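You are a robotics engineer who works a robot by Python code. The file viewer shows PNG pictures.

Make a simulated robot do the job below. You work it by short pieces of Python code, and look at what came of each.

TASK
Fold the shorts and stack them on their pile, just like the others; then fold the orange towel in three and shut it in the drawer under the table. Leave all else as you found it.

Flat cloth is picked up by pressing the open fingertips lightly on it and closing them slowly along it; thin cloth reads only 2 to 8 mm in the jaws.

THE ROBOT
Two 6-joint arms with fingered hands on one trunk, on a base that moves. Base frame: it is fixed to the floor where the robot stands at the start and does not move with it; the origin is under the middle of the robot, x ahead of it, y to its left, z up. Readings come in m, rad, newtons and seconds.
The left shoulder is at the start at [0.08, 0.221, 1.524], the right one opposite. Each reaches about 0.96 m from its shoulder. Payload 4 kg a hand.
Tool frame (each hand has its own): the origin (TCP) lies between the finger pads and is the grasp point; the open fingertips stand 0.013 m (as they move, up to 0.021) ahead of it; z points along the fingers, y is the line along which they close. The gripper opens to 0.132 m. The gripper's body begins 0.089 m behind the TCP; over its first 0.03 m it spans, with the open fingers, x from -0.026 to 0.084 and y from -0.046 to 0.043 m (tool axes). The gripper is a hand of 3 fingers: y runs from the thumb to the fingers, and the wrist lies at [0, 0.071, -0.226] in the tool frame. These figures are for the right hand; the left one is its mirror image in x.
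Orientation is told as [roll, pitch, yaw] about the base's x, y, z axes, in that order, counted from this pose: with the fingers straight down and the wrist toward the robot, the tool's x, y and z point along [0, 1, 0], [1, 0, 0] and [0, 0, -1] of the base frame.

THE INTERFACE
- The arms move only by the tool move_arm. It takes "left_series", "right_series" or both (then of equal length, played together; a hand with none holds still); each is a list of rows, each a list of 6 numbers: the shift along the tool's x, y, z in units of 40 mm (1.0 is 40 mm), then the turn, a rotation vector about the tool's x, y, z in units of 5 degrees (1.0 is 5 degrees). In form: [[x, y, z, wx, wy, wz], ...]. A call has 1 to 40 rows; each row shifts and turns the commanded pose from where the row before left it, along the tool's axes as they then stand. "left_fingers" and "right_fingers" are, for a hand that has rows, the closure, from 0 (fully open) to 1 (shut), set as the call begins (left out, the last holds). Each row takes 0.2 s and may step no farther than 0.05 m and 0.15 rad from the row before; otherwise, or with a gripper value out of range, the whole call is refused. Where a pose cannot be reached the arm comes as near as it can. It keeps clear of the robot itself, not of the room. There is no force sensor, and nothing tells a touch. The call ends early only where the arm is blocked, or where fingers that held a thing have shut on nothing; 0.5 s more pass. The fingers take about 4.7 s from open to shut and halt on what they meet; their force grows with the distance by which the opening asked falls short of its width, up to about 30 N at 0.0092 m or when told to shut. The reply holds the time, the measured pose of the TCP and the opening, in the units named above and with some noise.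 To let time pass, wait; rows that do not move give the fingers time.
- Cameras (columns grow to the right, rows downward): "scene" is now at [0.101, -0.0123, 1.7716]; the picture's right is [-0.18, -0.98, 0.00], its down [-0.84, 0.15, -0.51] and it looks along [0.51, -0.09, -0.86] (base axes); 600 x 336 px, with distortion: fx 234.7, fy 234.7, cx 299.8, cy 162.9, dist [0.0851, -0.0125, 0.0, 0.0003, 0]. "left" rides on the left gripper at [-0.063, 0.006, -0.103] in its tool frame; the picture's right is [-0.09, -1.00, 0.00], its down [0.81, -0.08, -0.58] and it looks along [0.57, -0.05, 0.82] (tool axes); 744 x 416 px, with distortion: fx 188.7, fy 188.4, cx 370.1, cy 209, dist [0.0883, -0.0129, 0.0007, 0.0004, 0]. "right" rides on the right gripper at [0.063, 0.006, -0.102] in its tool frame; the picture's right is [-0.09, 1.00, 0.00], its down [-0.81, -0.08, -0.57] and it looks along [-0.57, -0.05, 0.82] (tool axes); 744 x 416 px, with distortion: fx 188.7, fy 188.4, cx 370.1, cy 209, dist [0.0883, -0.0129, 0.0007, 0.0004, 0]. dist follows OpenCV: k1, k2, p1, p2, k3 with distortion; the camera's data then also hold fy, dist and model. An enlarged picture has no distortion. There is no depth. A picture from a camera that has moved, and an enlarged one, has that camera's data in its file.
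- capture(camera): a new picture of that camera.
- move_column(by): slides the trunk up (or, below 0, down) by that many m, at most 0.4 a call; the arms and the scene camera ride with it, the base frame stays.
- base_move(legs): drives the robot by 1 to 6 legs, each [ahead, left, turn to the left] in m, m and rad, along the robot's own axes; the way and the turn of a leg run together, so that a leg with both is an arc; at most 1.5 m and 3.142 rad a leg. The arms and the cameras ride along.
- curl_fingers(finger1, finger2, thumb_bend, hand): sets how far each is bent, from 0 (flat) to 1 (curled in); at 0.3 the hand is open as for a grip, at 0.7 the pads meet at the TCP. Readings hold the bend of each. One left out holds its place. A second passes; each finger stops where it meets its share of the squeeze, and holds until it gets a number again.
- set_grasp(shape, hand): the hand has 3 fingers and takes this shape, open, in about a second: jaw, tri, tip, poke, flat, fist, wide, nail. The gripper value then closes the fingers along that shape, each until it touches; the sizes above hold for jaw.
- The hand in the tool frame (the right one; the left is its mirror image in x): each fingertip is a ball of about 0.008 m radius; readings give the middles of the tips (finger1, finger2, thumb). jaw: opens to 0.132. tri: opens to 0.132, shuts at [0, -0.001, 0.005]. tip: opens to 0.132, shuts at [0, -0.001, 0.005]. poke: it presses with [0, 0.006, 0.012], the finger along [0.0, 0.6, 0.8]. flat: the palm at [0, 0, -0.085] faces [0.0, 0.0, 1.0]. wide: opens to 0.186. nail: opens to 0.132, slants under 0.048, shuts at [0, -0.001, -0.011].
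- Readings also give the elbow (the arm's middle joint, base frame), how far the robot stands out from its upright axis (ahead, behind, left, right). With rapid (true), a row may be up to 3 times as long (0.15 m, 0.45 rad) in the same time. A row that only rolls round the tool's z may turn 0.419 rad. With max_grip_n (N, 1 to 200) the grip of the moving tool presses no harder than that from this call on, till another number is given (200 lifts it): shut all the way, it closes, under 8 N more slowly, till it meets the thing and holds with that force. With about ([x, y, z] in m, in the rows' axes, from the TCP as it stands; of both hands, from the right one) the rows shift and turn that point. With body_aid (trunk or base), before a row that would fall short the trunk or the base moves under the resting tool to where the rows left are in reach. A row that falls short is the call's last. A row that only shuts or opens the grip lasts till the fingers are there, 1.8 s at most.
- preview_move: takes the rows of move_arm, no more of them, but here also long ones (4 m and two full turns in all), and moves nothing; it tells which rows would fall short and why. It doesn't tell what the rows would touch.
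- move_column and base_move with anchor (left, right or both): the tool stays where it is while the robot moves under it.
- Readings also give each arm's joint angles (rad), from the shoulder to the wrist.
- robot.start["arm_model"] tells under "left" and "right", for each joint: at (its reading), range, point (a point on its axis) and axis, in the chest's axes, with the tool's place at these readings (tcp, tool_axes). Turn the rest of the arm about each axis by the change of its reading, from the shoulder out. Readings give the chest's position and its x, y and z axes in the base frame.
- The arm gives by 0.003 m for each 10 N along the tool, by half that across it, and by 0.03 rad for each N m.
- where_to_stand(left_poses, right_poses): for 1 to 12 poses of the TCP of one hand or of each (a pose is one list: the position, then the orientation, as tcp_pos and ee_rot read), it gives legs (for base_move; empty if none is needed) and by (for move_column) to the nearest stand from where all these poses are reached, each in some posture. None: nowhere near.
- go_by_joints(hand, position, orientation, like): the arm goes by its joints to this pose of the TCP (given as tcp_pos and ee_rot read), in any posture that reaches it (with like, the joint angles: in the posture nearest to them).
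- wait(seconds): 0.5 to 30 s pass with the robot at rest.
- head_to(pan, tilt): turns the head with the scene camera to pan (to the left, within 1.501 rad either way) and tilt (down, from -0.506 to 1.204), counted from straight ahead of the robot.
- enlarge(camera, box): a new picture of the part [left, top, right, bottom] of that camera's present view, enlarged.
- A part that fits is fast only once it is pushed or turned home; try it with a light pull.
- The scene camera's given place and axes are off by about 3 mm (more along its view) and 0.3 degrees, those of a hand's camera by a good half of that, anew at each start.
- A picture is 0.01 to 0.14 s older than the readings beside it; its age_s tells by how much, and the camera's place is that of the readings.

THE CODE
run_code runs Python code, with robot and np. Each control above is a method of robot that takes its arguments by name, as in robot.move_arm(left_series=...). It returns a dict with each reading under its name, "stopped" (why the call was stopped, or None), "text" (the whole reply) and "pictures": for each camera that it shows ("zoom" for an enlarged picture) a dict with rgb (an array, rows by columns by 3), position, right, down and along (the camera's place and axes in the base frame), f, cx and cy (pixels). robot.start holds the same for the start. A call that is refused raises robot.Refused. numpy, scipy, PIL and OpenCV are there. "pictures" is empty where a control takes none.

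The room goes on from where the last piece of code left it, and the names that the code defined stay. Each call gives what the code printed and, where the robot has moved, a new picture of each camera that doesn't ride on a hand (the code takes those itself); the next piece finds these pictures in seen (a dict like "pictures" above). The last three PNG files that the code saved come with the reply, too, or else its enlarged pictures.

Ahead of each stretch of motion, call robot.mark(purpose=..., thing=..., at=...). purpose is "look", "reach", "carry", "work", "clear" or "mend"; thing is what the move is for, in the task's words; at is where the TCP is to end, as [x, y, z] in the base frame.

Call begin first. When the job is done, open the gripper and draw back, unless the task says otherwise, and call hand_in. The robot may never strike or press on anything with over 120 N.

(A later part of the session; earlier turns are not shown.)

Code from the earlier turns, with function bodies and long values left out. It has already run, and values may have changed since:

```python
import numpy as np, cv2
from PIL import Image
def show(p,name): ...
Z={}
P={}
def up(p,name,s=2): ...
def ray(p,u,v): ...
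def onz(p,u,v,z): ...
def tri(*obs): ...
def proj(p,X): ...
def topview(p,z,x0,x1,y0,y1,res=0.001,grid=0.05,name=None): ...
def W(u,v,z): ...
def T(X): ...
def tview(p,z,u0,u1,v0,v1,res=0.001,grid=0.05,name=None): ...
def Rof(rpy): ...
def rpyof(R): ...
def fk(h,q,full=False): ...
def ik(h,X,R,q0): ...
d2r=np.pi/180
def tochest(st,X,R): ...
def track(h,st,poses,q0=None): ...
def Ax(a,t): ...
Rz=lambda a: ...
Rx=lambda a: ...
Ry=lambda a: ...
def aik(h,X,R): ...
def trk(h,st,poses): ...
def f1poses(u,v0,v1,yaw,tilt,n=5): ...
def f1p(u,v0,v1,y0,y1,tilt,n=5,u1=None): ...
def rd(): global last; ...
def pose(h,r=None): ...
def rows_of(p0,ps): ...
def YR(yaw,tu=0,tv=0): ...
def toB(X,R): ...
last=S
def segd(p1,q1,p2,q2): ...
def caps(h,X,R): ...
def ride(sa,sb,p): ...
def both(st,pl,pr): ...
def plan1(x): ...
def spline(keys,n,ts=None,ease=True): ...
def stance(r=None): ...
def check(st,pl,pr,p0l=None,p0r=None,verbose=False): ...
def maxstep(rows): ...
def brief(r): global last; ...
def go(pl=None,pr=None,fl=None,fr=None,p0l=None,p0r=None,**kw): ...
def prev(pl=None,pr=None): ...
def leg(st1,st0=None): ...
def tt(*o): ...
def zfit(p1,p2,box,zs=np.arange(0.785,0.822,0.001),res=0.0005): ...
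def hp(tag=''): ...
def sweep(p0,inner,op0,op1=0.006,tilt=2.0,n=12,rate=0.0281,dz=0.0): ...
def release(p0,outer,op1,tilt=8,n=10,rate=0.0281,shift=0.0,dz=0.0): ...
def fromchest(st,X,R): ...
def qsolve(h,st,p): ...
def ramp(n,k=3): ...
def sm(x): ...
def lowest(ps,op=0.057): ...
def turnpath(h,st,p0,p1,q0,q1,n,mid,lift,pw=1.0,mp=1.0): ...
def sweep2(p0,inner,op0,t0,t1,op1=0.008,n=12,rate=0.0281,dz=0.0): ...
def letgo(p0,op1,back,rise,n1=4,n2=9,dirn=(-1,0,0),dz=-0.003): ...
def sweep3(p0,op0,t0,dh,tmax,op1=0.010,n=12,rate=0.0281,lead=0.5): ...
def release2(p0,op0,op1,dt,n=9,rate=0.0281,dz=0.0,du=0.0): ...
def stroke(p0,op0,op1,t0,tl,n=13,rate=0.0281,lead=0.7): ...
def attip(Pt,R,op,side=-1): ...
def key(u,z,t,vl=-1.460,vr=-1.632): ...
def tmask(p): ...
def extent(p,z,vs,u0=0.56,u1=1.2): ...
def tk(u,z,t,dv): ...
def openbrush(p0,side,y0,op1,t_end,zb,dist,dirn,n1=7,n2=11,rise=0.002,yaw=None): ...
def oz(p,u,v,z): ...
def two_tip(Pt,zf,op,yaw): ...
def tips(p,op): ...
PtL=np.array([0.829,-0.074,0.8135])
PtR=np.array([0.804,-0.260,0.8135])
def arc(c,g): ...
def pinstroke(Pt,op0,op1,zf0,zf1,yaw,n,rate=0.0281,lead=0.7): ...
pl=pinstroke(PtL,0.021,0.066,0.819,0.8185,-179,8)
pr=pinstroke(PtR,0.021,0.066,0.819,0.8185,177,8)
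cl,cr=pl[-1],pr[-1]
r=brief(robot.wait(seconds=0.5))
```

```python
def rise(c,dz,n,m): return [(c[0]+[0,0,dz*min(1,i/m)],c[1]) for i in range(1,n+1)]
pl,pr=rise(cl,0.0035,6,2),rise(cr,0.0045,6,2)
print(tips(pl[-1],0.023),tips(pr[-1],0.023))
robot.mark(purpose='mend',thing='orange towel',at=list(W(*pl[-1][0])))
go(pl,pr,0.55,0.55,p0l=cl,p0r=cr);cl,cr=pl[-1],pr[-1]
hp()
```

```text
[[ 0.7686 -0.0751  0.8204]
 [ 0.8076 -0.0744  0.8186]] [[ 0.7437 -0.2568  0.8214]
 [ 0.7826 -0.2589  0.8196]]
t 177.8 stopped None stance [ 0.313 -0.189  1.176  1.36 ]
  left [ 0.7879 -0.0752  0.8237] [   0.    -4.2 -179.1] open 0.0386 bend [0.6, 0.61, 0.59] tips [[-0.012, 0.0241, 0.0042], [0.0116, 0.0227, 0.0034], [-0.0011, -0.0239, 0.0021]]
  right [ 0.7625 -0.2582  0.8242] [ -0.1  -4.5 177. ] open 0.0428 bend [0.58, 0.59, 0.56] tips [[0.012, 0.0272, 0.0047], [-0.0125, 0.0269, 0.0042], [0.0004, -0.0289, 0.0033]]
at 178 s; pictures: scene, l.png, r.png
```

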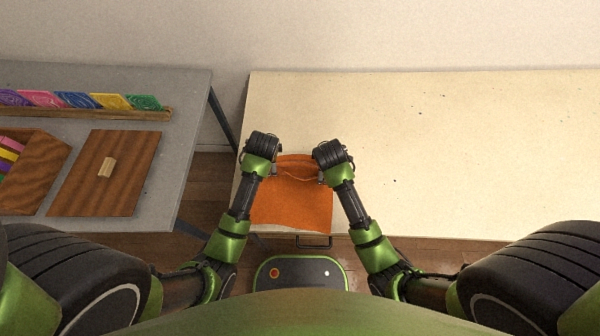

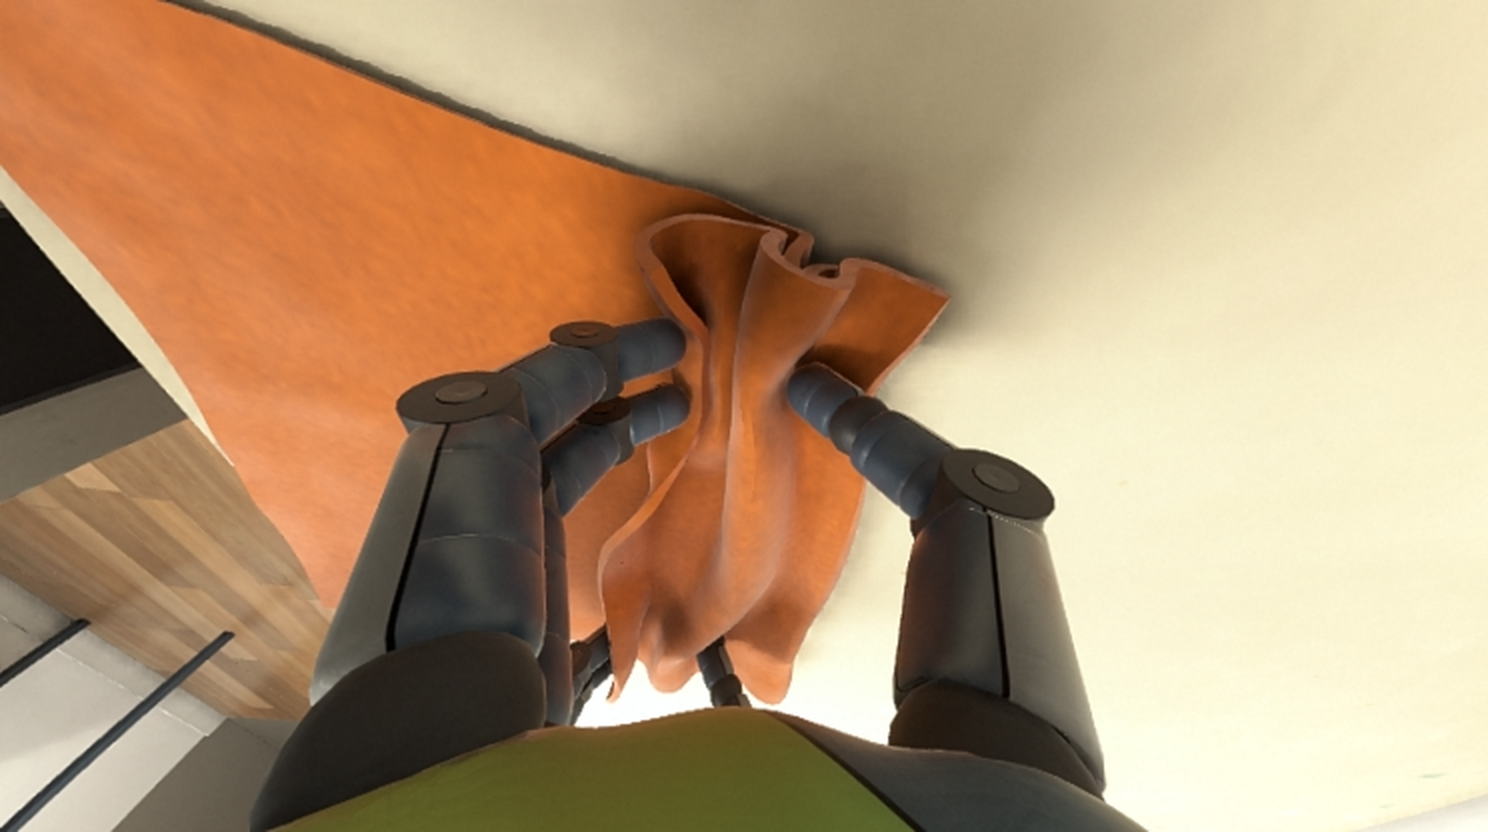

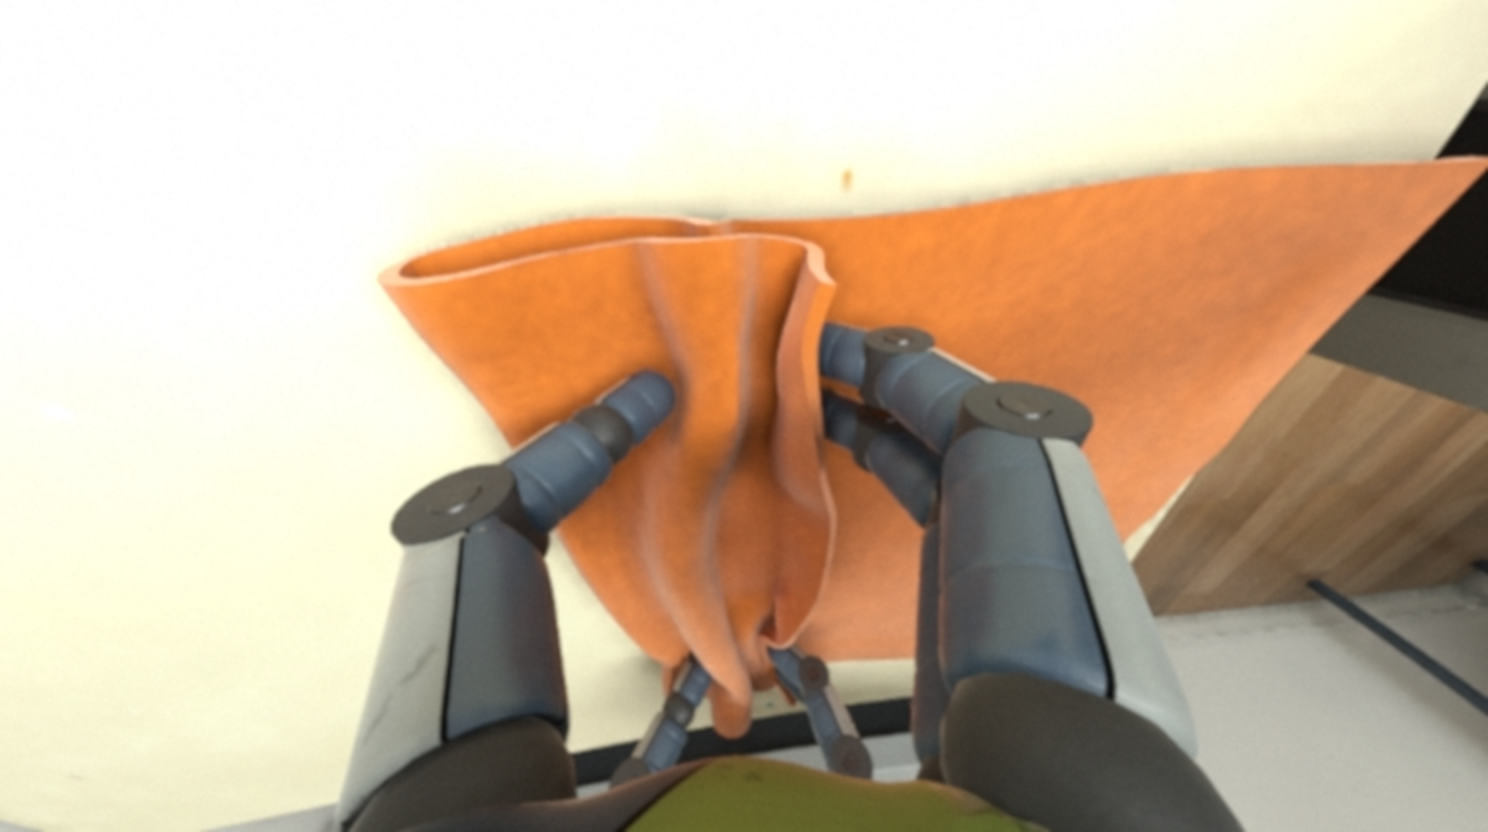

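```python
pl,pr=rise(cl,0.0015,8,2),rise(cr,0.0003,8,2)
go(pl,pr,0.3,0.3,p0l=cl,p0r=cr);cl,cr=pl[-1],pr[-1]
hp()
```

```text
t 180.7 stopped None stance [ 0.313 -0.189  1.176  1.36 ]
  left [ 0.7876 -0.0752  0.8247] [   0.    -4.2 -179.1] open 0.0916 bend [0.42, 0.42, 0.43] tips [[-0.012, 0.054, 0.005], [0.0121, 0.0538, 0.0058], [0.0003, -0.0544, 0.0033]]
  right [ 0.7626 -0.2581  0.8245] [ -0.1  -4.4 177. ] open 0.0927 bend [0.42, 0.42, 0.42] tips [[0.0121, 0.0534, 0.0048], [-0.0125, 0.054, 0.0051], [0.0002, -0.0551, 0.0051]]
at 181 s; pictures: scene, l.png, r.png
```

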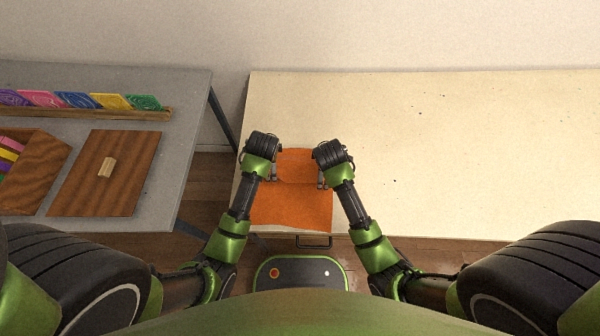

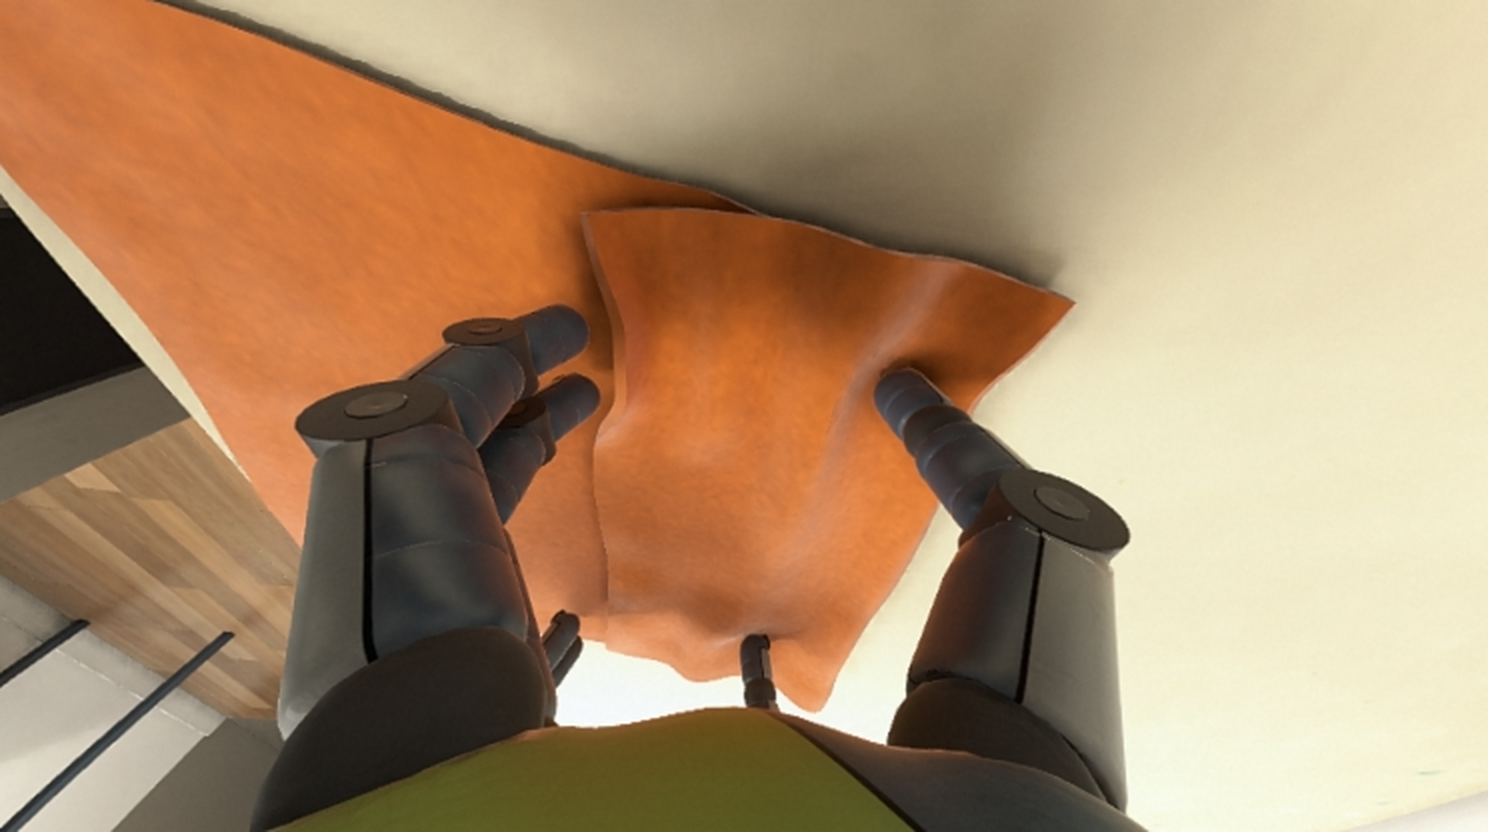

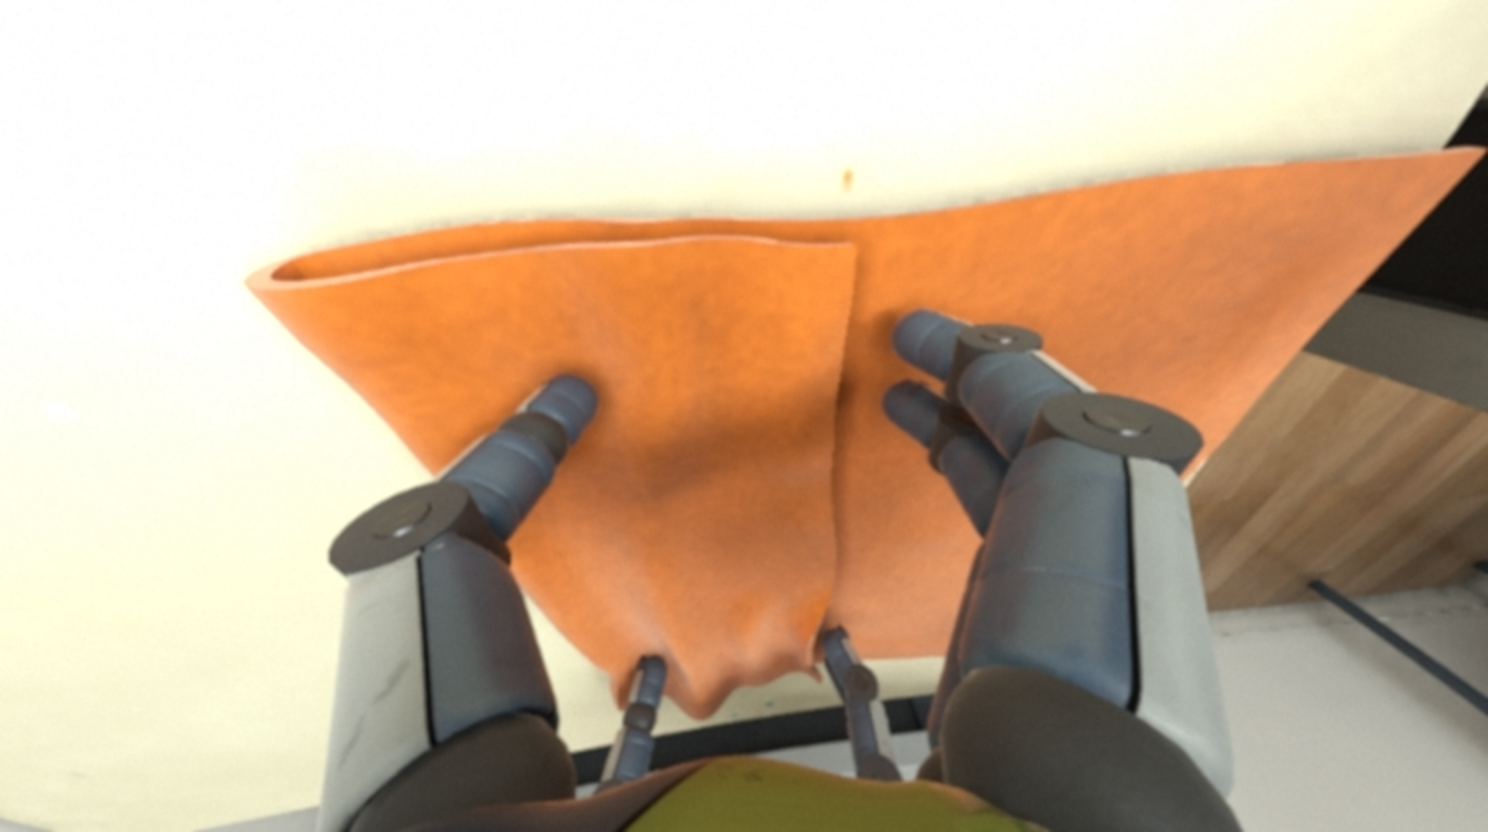

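```python
L_,R_=P['left'],P['right']
print('L flap corner',oz(L_,583,213,0.812),'apex',oz(L_,1075,302,0.81))
print('R flap corner',oz(R_,857,245,0.81),'apex',oz(R_,247,282,0.81),'near',oz(R_,1485,150,0.803))
print('ridge',tt((L_,930/2,255/2),(R_,703/2,717/2)),'Lcorner',tt((L_,583/2,213/2),(R_,821/2,683/2)),'apexR',tt((L_,818/2,710/2),(R_,247/2,285/2)))
a=tview(L_,0.811,0.52,0.92,-0.34,0.02,res=0.0006,grid=0.02);b=tview(R_,0.811,0.52,0.92,-0.34,0.02,res=0.0006,grid=0.02)
Image.fromarray(np.hstack([a,b])).save('tv.png')
r=robot.enlarge(camera='scene',box=[235,135,355,255]);Z['s']=r['pictures']['zoom']
tview(Z['s'],0.805,0.48,0.92,-0.36,0.08,res=0.0006,grid=0.02,name='tv2.png');print(extent(Z['s'],0.805,[-0.03,-0.06,-0.1,-0.16,-0.22,-0.26,-0.28],0.48,0.95))
Z['r']=robot.enlarge(camera='right',box=[280,290,450,380])['pictures']['zoom'];up(Z['r'],'rz.png',2)
```

```text
L flap corner [ 0.7403 -0.0333  0.812 ] apex [ 0.8779 -0.0409  0.81  ]
R flap corner [ 0.7222 -0.2914  0.81  ] apex [ 0.8822 -0.3053  0.81  ] near [ 0.55   -0.2813  0.803 ]
ridge (array([ 0.8236, -0.0289,  0.8298]), [0.0036, 0.0036]) Lcorner (array([ 0.7437, -0.0317,  0.8214]), [0.0005, 0.0005]) apexR (array([ 0.8656, -0.3064,  0.8234]), [0.0023, 0.0023])
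[(-0.03, np.float64(0.576), np.float64(0.709)), (-0.06, np.float64(0.579), np.float64(0.722)), (-0.1, np.float64(0.58), np.float64(0.854)), (-0.16, np.float64(0.571), np.float64(0.876)), (-0.22, np.float64(0.564), np.float64(0.873)), (-0.26, np.float64(0.56), np.float64(0.703)), (-0.28, np.float64(0.556), np.float64(0.704))]
at 181 s; pictures: tv.png, tv2.png, rz.png
```

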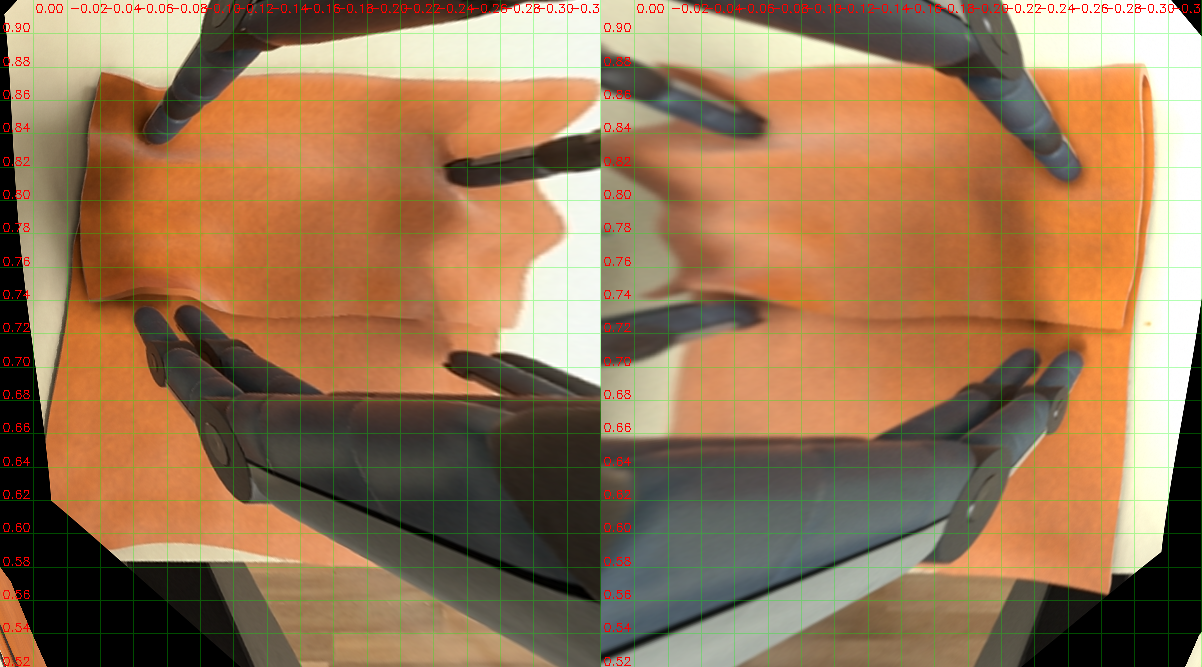

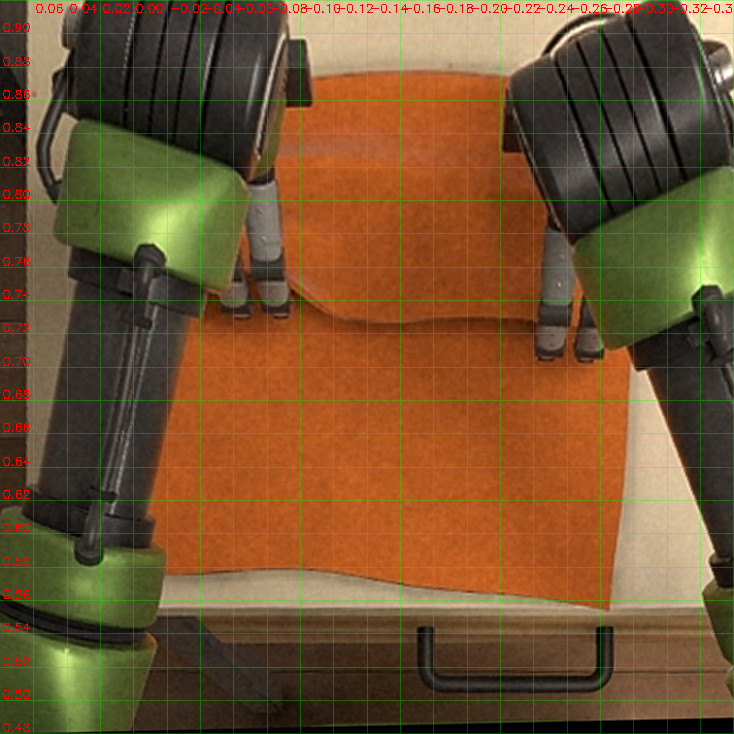

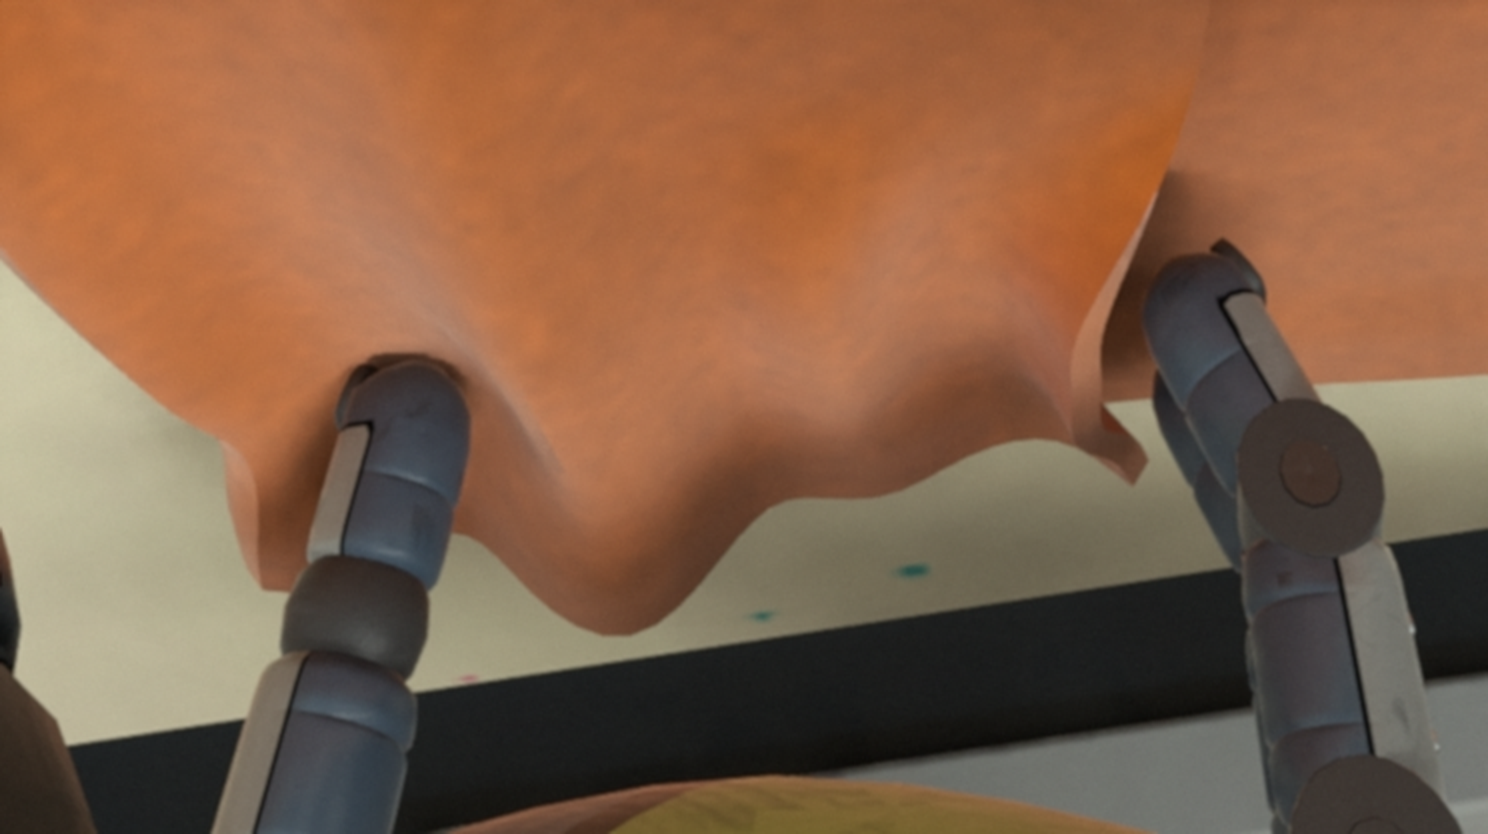

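```python
def fing(Pf,t,op,yaw):
    R=YR(yaw)@Rx(-t*d2r);return (np.array(Pf)-R@[0,op/2+0.008,0.005],R)
op=0.092
fL,fR=tips(cl,op)[0],tips(cr,op)[0];print(fL,fR)
def dragp(f,yaw,du,dv=0):
    ks=[(0.0,0.003,-1),(-0.001,0.8165-f[2],-7),(-0.002,0.8105-f[2],-12),(-0.003,0.8097-f[2],-13)]
    o=[fing(f+[a,0,b if i else -0.002],t,op,yaw) for i,(a,b,t) in enumerate(ks)]
    for s in [0.12,0.32,0.56,0.78,0.93,1.0]: o.append(fing([f[0]-0.003+du*s,f[1]+dv*s,0.8097],-13,op,yaw))
    return o
pl,pr=dragp(fL,-179,-0.046),dragp(fR,177,-0.024)
print([tips(p,op)[:,2] for p in pl]);check(stance(),pl,pr)
robot.mark(purpose='mend',thing='orange towel',at=list(W(*pl[-1][0])))
go(pl,pr,p0l=cl,p0r=cr);cl,cr=pl[-1],pr[-1]
hp()
r=robot.enlarge(camera='scene',box=[235,135,355,255]);Z['s']=r['pictures']['zoom']
tview(Z['s'],0.803,0.48,0.92,-0.36,0.08,res=0.0006,grid=0.02,name='tv2.png');print(extent(Z['s'],0.803,[-0.03,-0.06,-0.1,-0.16,-0.22,-0.26,-0.28],0.48,0.95))
```

```text
[ 0.7342 -0.0757  0.8245] [ 0.7093 -0.255   0.8243]
[array([0.8225, 0.8254]), array([0.8165, 0.8307]), array([0.8105, 0.8339]), array([0.8097, 0.835 ]), array([0.8097, 0.835 ]), array([0.8097, 0.835 ]), array([0.8097, 0.835 ]), array([0.8097, 0.835 ]), array([0.8097, 0.835 ]), array([0.8097, 0.835 ])]
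margins L,R,gap,torso [0.205 0.391 0.065 0.058] at [0 0 9 2] min elbow [1.96 2.  ] max dq [0.12 0.1 ]
t 183.1 stopped None stance [ 0.311 -0.189  1.176  1.36 ]
  left [ 0.7359 -0.0749  0.8288] [  -0.1   12.9 -179.1] open 0.0927 bend [0.42, 0.41, 0.42] tips [[-0.012, 0.054, 0.005], [0.0119, 0.0549, 0.0056], [0.0003, -0.0546, 0.0037]]
  right [ 0.7333 -0.258   0.8285] [ -0.1  12.8 177.3] open 0.0913 bend [0.42, 0.42, 0.43] tips [[0.0121, 0.0534, 0.0048], [-0.0125, 0.054, 0.0051], [0.0004, -0.0557, 0.0047]]
[(-0.03, np.float64(0.531), np.float64(0.847)), (-0.06, np.float64(0.535), np.float64(0.611)), (-0.1, np.float64(0.541), np.float64(0.848)), (-0.16, np.float64(0.54), np.float64(0.852)), (-0.22, np.float64(0.539), np.float64(0.852)), (-0.26, np.float64(0.539), np.float64(0.854)), (-0.28, np.float64(0.539), np.float64(0.856))]
at 183 s; pictures: scene, l.png, r.png, tv2.png
```

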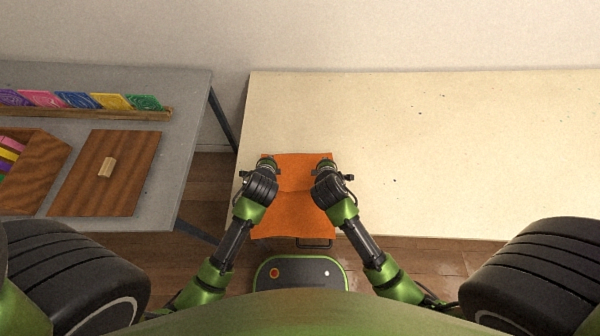

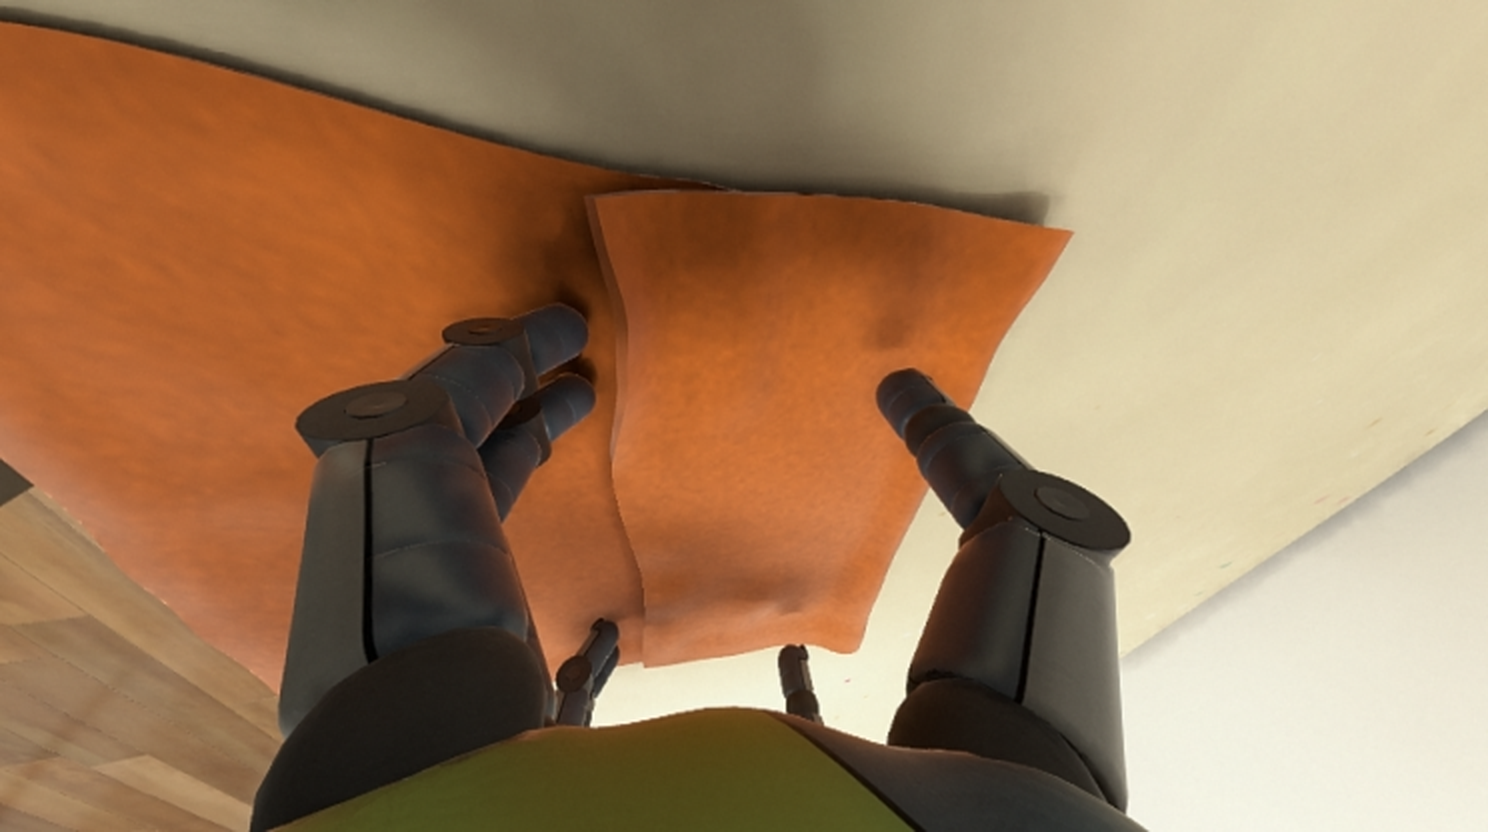

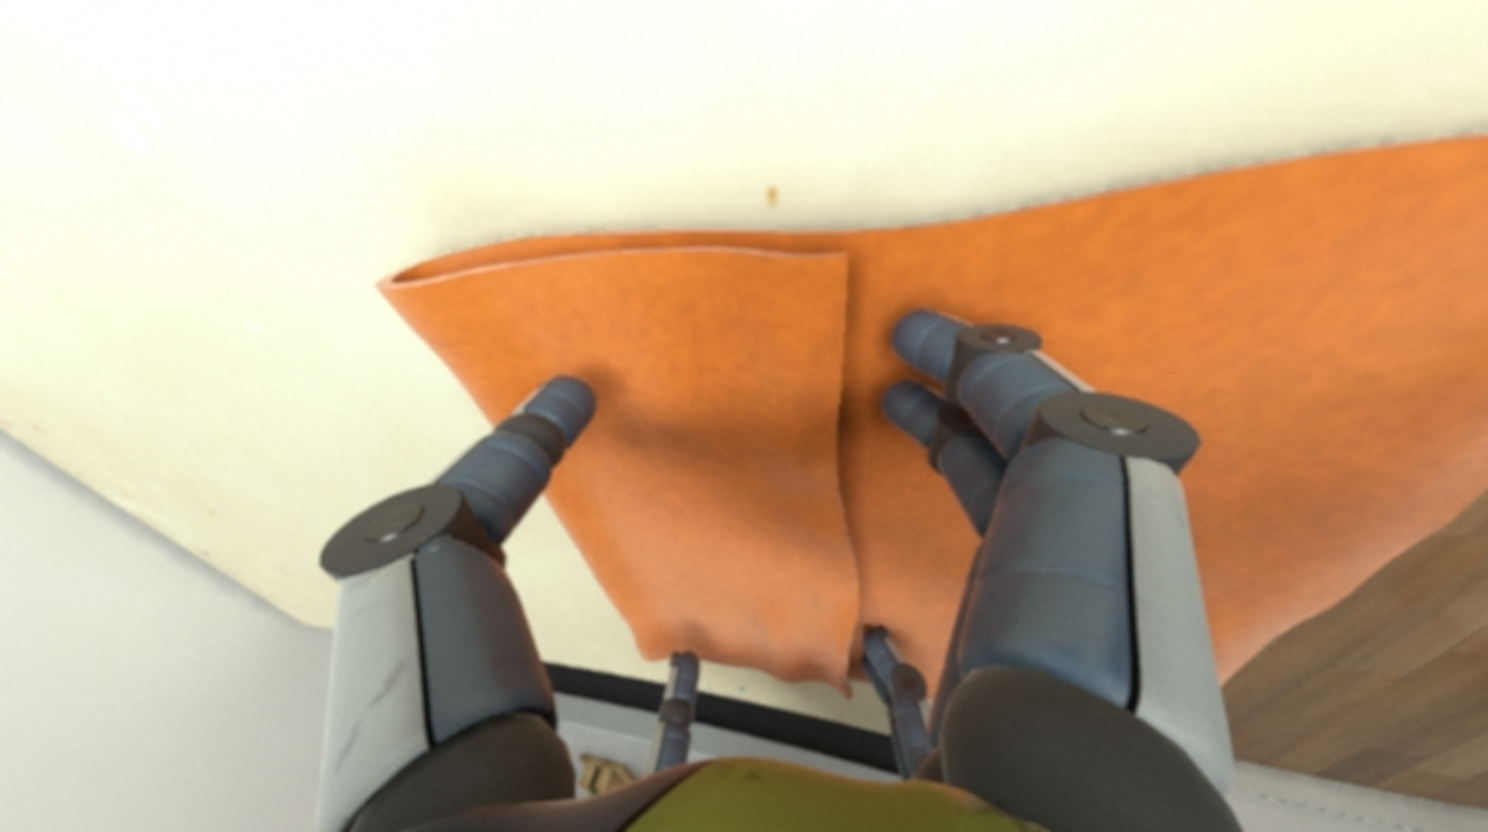

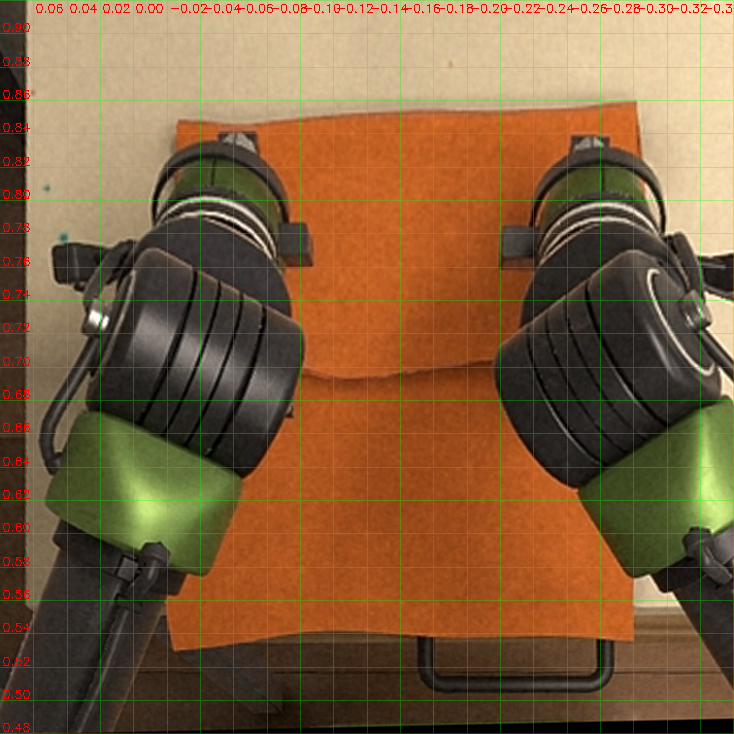

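```python
def hp2(u,z,t,vl=-0.068,vr=-0.255,yl=-178,yr=178): return (np.array([u,vl,z]),YR(yl)@Rx(-t*d2r)),(np.array([u,vr,z]),YR(yr)@Rx(-t*d2r))
ks=[hp2(0.51,0.80,-45),hp2(0.545,0.808,-45),hp2(0.69,0.925,-5),hp2(0.825,0.83,20)]
for bu in (0.12,0.16,0.20,0.24):
  for zc in (1.2,1.28,1.36):
    e=np.array([both((bu,-0.189,1.2*d2r,zc),a,b)[:4] for a,b in ks],float)
    print(bu,zc,e.min(0).round(3),e[:,0].round(2),e[:,1].round(2))
Z['h']=robot.enlarge(camera='scene',box=[270,215,360,265])['pictures']['zoom'];up(Z['h'],'h.png',2)
print(Z['h']['rgb'].shape)
```

```text
0.12 1.2 [0.021 0.092 0.062 0.03 ] [0.15 0.17 0.02 0.04] [0.21 0.23 0.09 0.12]
0.12 1.28 [0.054 0.136 0.062 0.033] [0.39 0.4  0.06 0.05] [0.44 0.45 0.15 0.14]
0.12 1.36 [0.077 0.169 0.062 0.037] [0.58 0.64 0.11 0.08] [0.67 0.7  0.21 0.17]
0.16 1.2 [0.021 0.093 0.062 0.001] [0.12 0.13 0.02 0.04] [0.18 0.18 0.09 0.12]
0.16 1.28 [0.055 0.139 0.062 0.006] [0.36 0.36 0.07 0.06] [0.41 0.41 0.17 0.14]
0.16 1.36 [0.072 0.162 0.062 0.01 ] [0.52 0.56 0.13 0.07] [0.62 0.66 0.24 0.16]
0.2 1.2 [ 0.023  0.096  0.062 -0.037] [0.1  0.09 0.02 0.05] [0.17 0.16 0.1  0.13]
0.2 1.28 [ 0.06   0.146  0.062 -0.032] [0.34 0.33 0.09 0.06] [0.4  0.39 0.18 0.15]
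0.2 1.36 [ 0.076  0.169  0.062 -0.028] [0.48 0.5  0.15 0.08] [0.44 0.61 0.27 0.17]
0.24 1.2 [ 0.025  0.042  0.062 -0.073] [0.1  0.08 0.03 0.05] [0.17 0.14 0.04 0.14]
0.24 1.28 [ 0.067  0.157  0.062 -0.069] [0.18 0.32 0.11 0.07] [0.19 0.37 0.21 0.16]
0.24 1.36 [ 0.083  0.18   0.062 -0.064] [0.18 0.46 0.18 0.08] [0.19 0.41 0.31 0.18]
(332, 600, 3)
at 183 s; pictures: h.png
```

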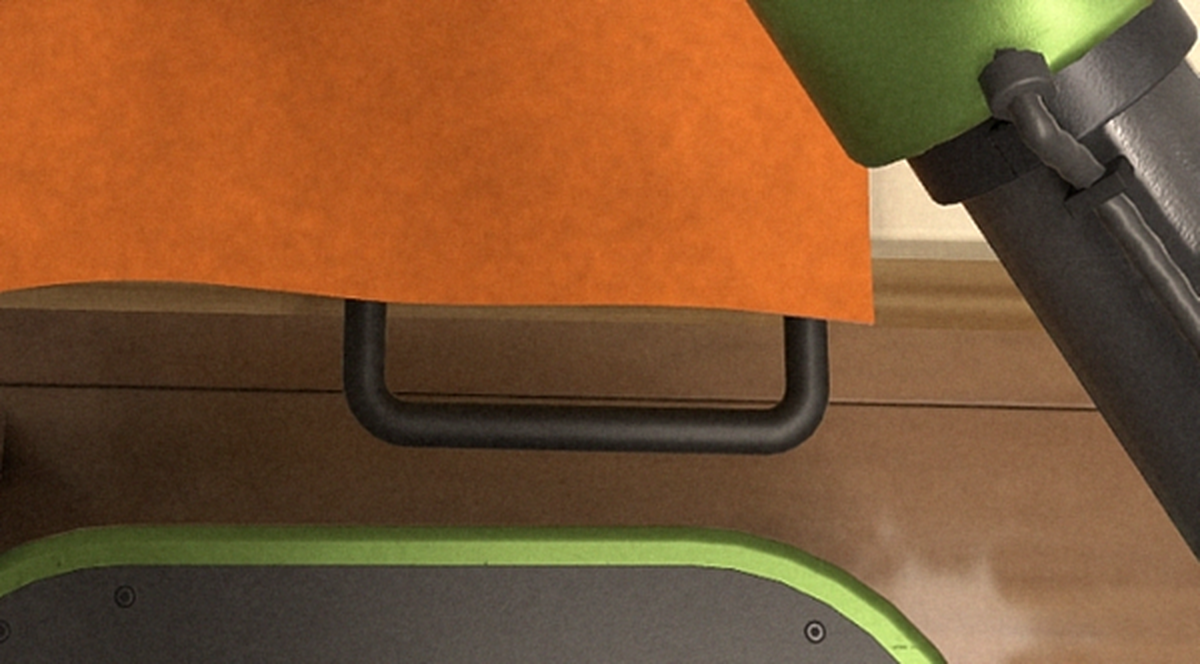

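```python
a,b=hp2(0.728,0.875,-28,yl=-176,yr=178)
pl=spline([cl,(cl[0]+[0,0,0.02],cl[1]),a],5);pr=spline([cr,(cr[0]+[0,0,0.02],cr[1]),b],5)
check(stance(),pl,pr);print(lowest(pl,0.085).round(3))
G0=hp2(0.529,0.803,-45,yl=-178,yr=180)
robot.mark(purpose='reach',thing='orange towel',at=list(W(*G0[0][0])))
go(pl,pr,0.665,0.665,p0l=cl,p0r=cr)
s0=stance()
r=brief(robot.base_move(legs=[leg((0.12,-0.189,s0[2],1.36))]))
hp()
```

```text
margins L,R,gap,torso [0.323 0.36  0.059 0.053] at [3 3 4 4] min elbow [2.16 2.13] max dq [0.15 0.13]
[0.819 0.831 0.839 0.84  0.839]
t 185.5 stopped None stance [ 0.311 -0.188  1.176  1.36 ]
  left [ 0.7271 -0.0679  0.8734] [  -0.3   27.9 -176.3] open 0.0438 bend [0.57, 0.57, 0.57] tips [[-0.0121, 0.0294, 0.0048], [0.0122, 0.0301, 0.0049], [0.0003, -0.0308, 0.0044]]
  right [ 0.7274 -0.2556  0.8735] [  0.1  27.9 178.2] open 0.0437 bend [0.56, 0.56, 0.57] tips [[0.0119, 0.0304, 0.0052], [-0.0117, 0.0297, 0.0047], [-0.0005, -0.0314, 0.0037]]
t 187.6 stopped None stance [ 0.119 -0.189  1.281  1.36 ]
  left [ 0.5355 -0.0676  0.8743] [  -0.3   27.9 -176. ] open 0.044 bend [0.57, 0.57, 0.57] tips [[-0.0121, 0.0294, 0.0048], [0.0122, 0.0301, 0.0049], [0.0003, -0.0308, 0.0044]]
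  right [ 0.536  -0.2557  0.8739] [  0.1  28.  178.2] open 0.0435 bend [0.56, 0.56, 0.57] tips [[0.0119, 0.0304, 0.0052], [-0.0117, 0.0297, 0.0047], [-0.0005, -0.0314, 0.0037]]
at 188 s; pictures: scene, l.png, r.png
```

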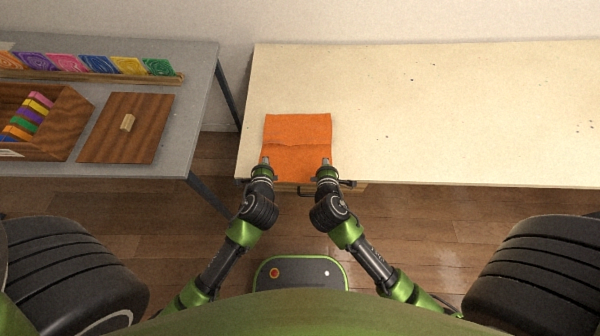

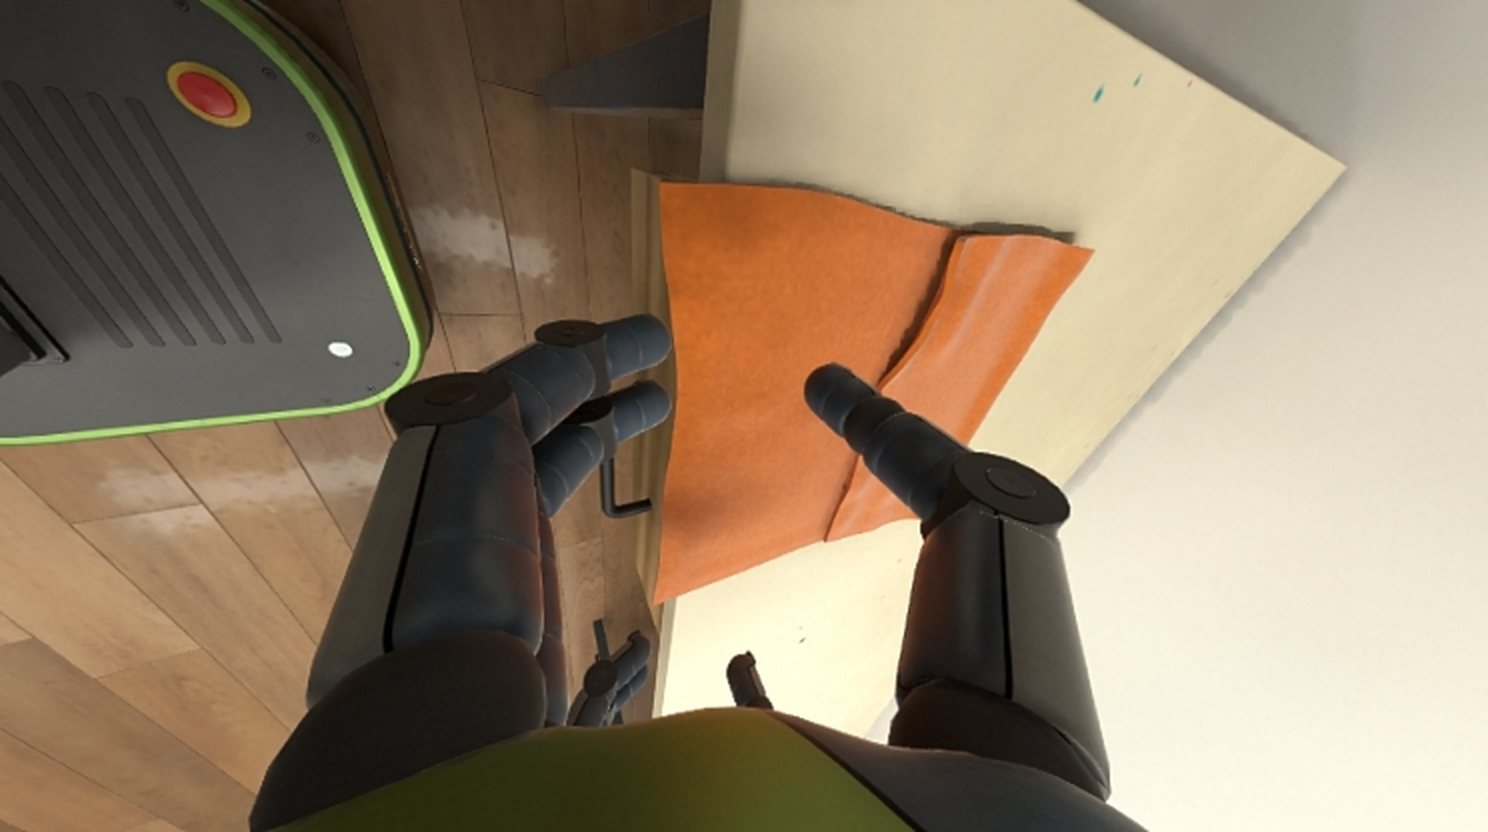

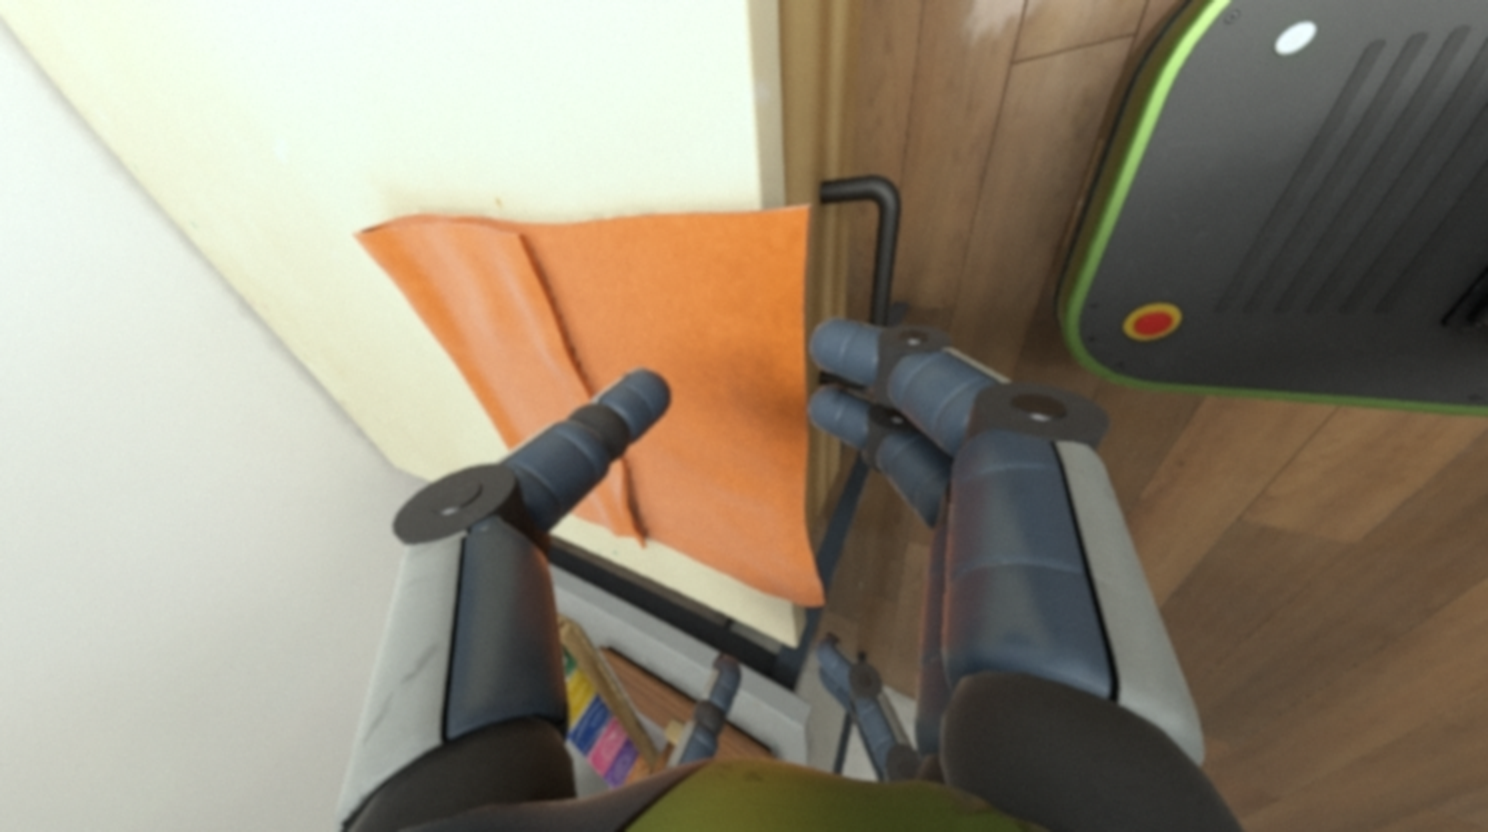

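```python
L_,R_=P['left'],P['right'];P1=dict(P)
def t2(*o): 
    X,e=tt(*[(p,u/2,v/2) for p,u,v in o]);return np.round(X,4),e
print('NL',t2((L_,661,183),(R_,824,604)),'NR',t2((L_,654,604),(R_,808,206)))
print('flapL',t2((L_,957,237),(R_,645,547)),'flapR',t2((L_,825,542),(R_,520,235)))
print('handle R corner',t2((L_,611,510),(R_,884,192)),'root',t2((L_,650,506),(R_,821,193)))
Z['l']=robot.enlarge(camera='left',box=[270,40,430,130])['pictures']['zoom'];up(Z['l'],'lz.png',2)
Z['r']=robot.enlarge(camera='right',box=[320,240,480,350])['pictures']['zoom'];up(Z['r'],'rz.png',2)
Z['s']=robot.enlarge(camera='scene',box=[225,100,385,215])['pictures']['zoom'];up(Z['s'],'sz.png',2)
```

```text
NL (array([ 0.5334, -0.0198,  0.7992]), [0.0007, 0.0007]) NR (array([ 0.5394, -0.2963,  0.8015]), [0.0005, 0.0005])
flapL (array([ 0.6978, -0.0251,  0.8156]), [0.0022, 0.0022]) flapR (array([ 0.7043, -0.2917,  0.8092]), [0.001, 0.001])
handle R corner (array([ 0.5295, -0.288 ,  0.7057]), [0.0006, 0.0006]) root (array([ 0.5639, -0.2913,  0.7102]), [0.0002, 0.0002])
at 188 s; pictures: lz.png, rz.png, sz.png
```

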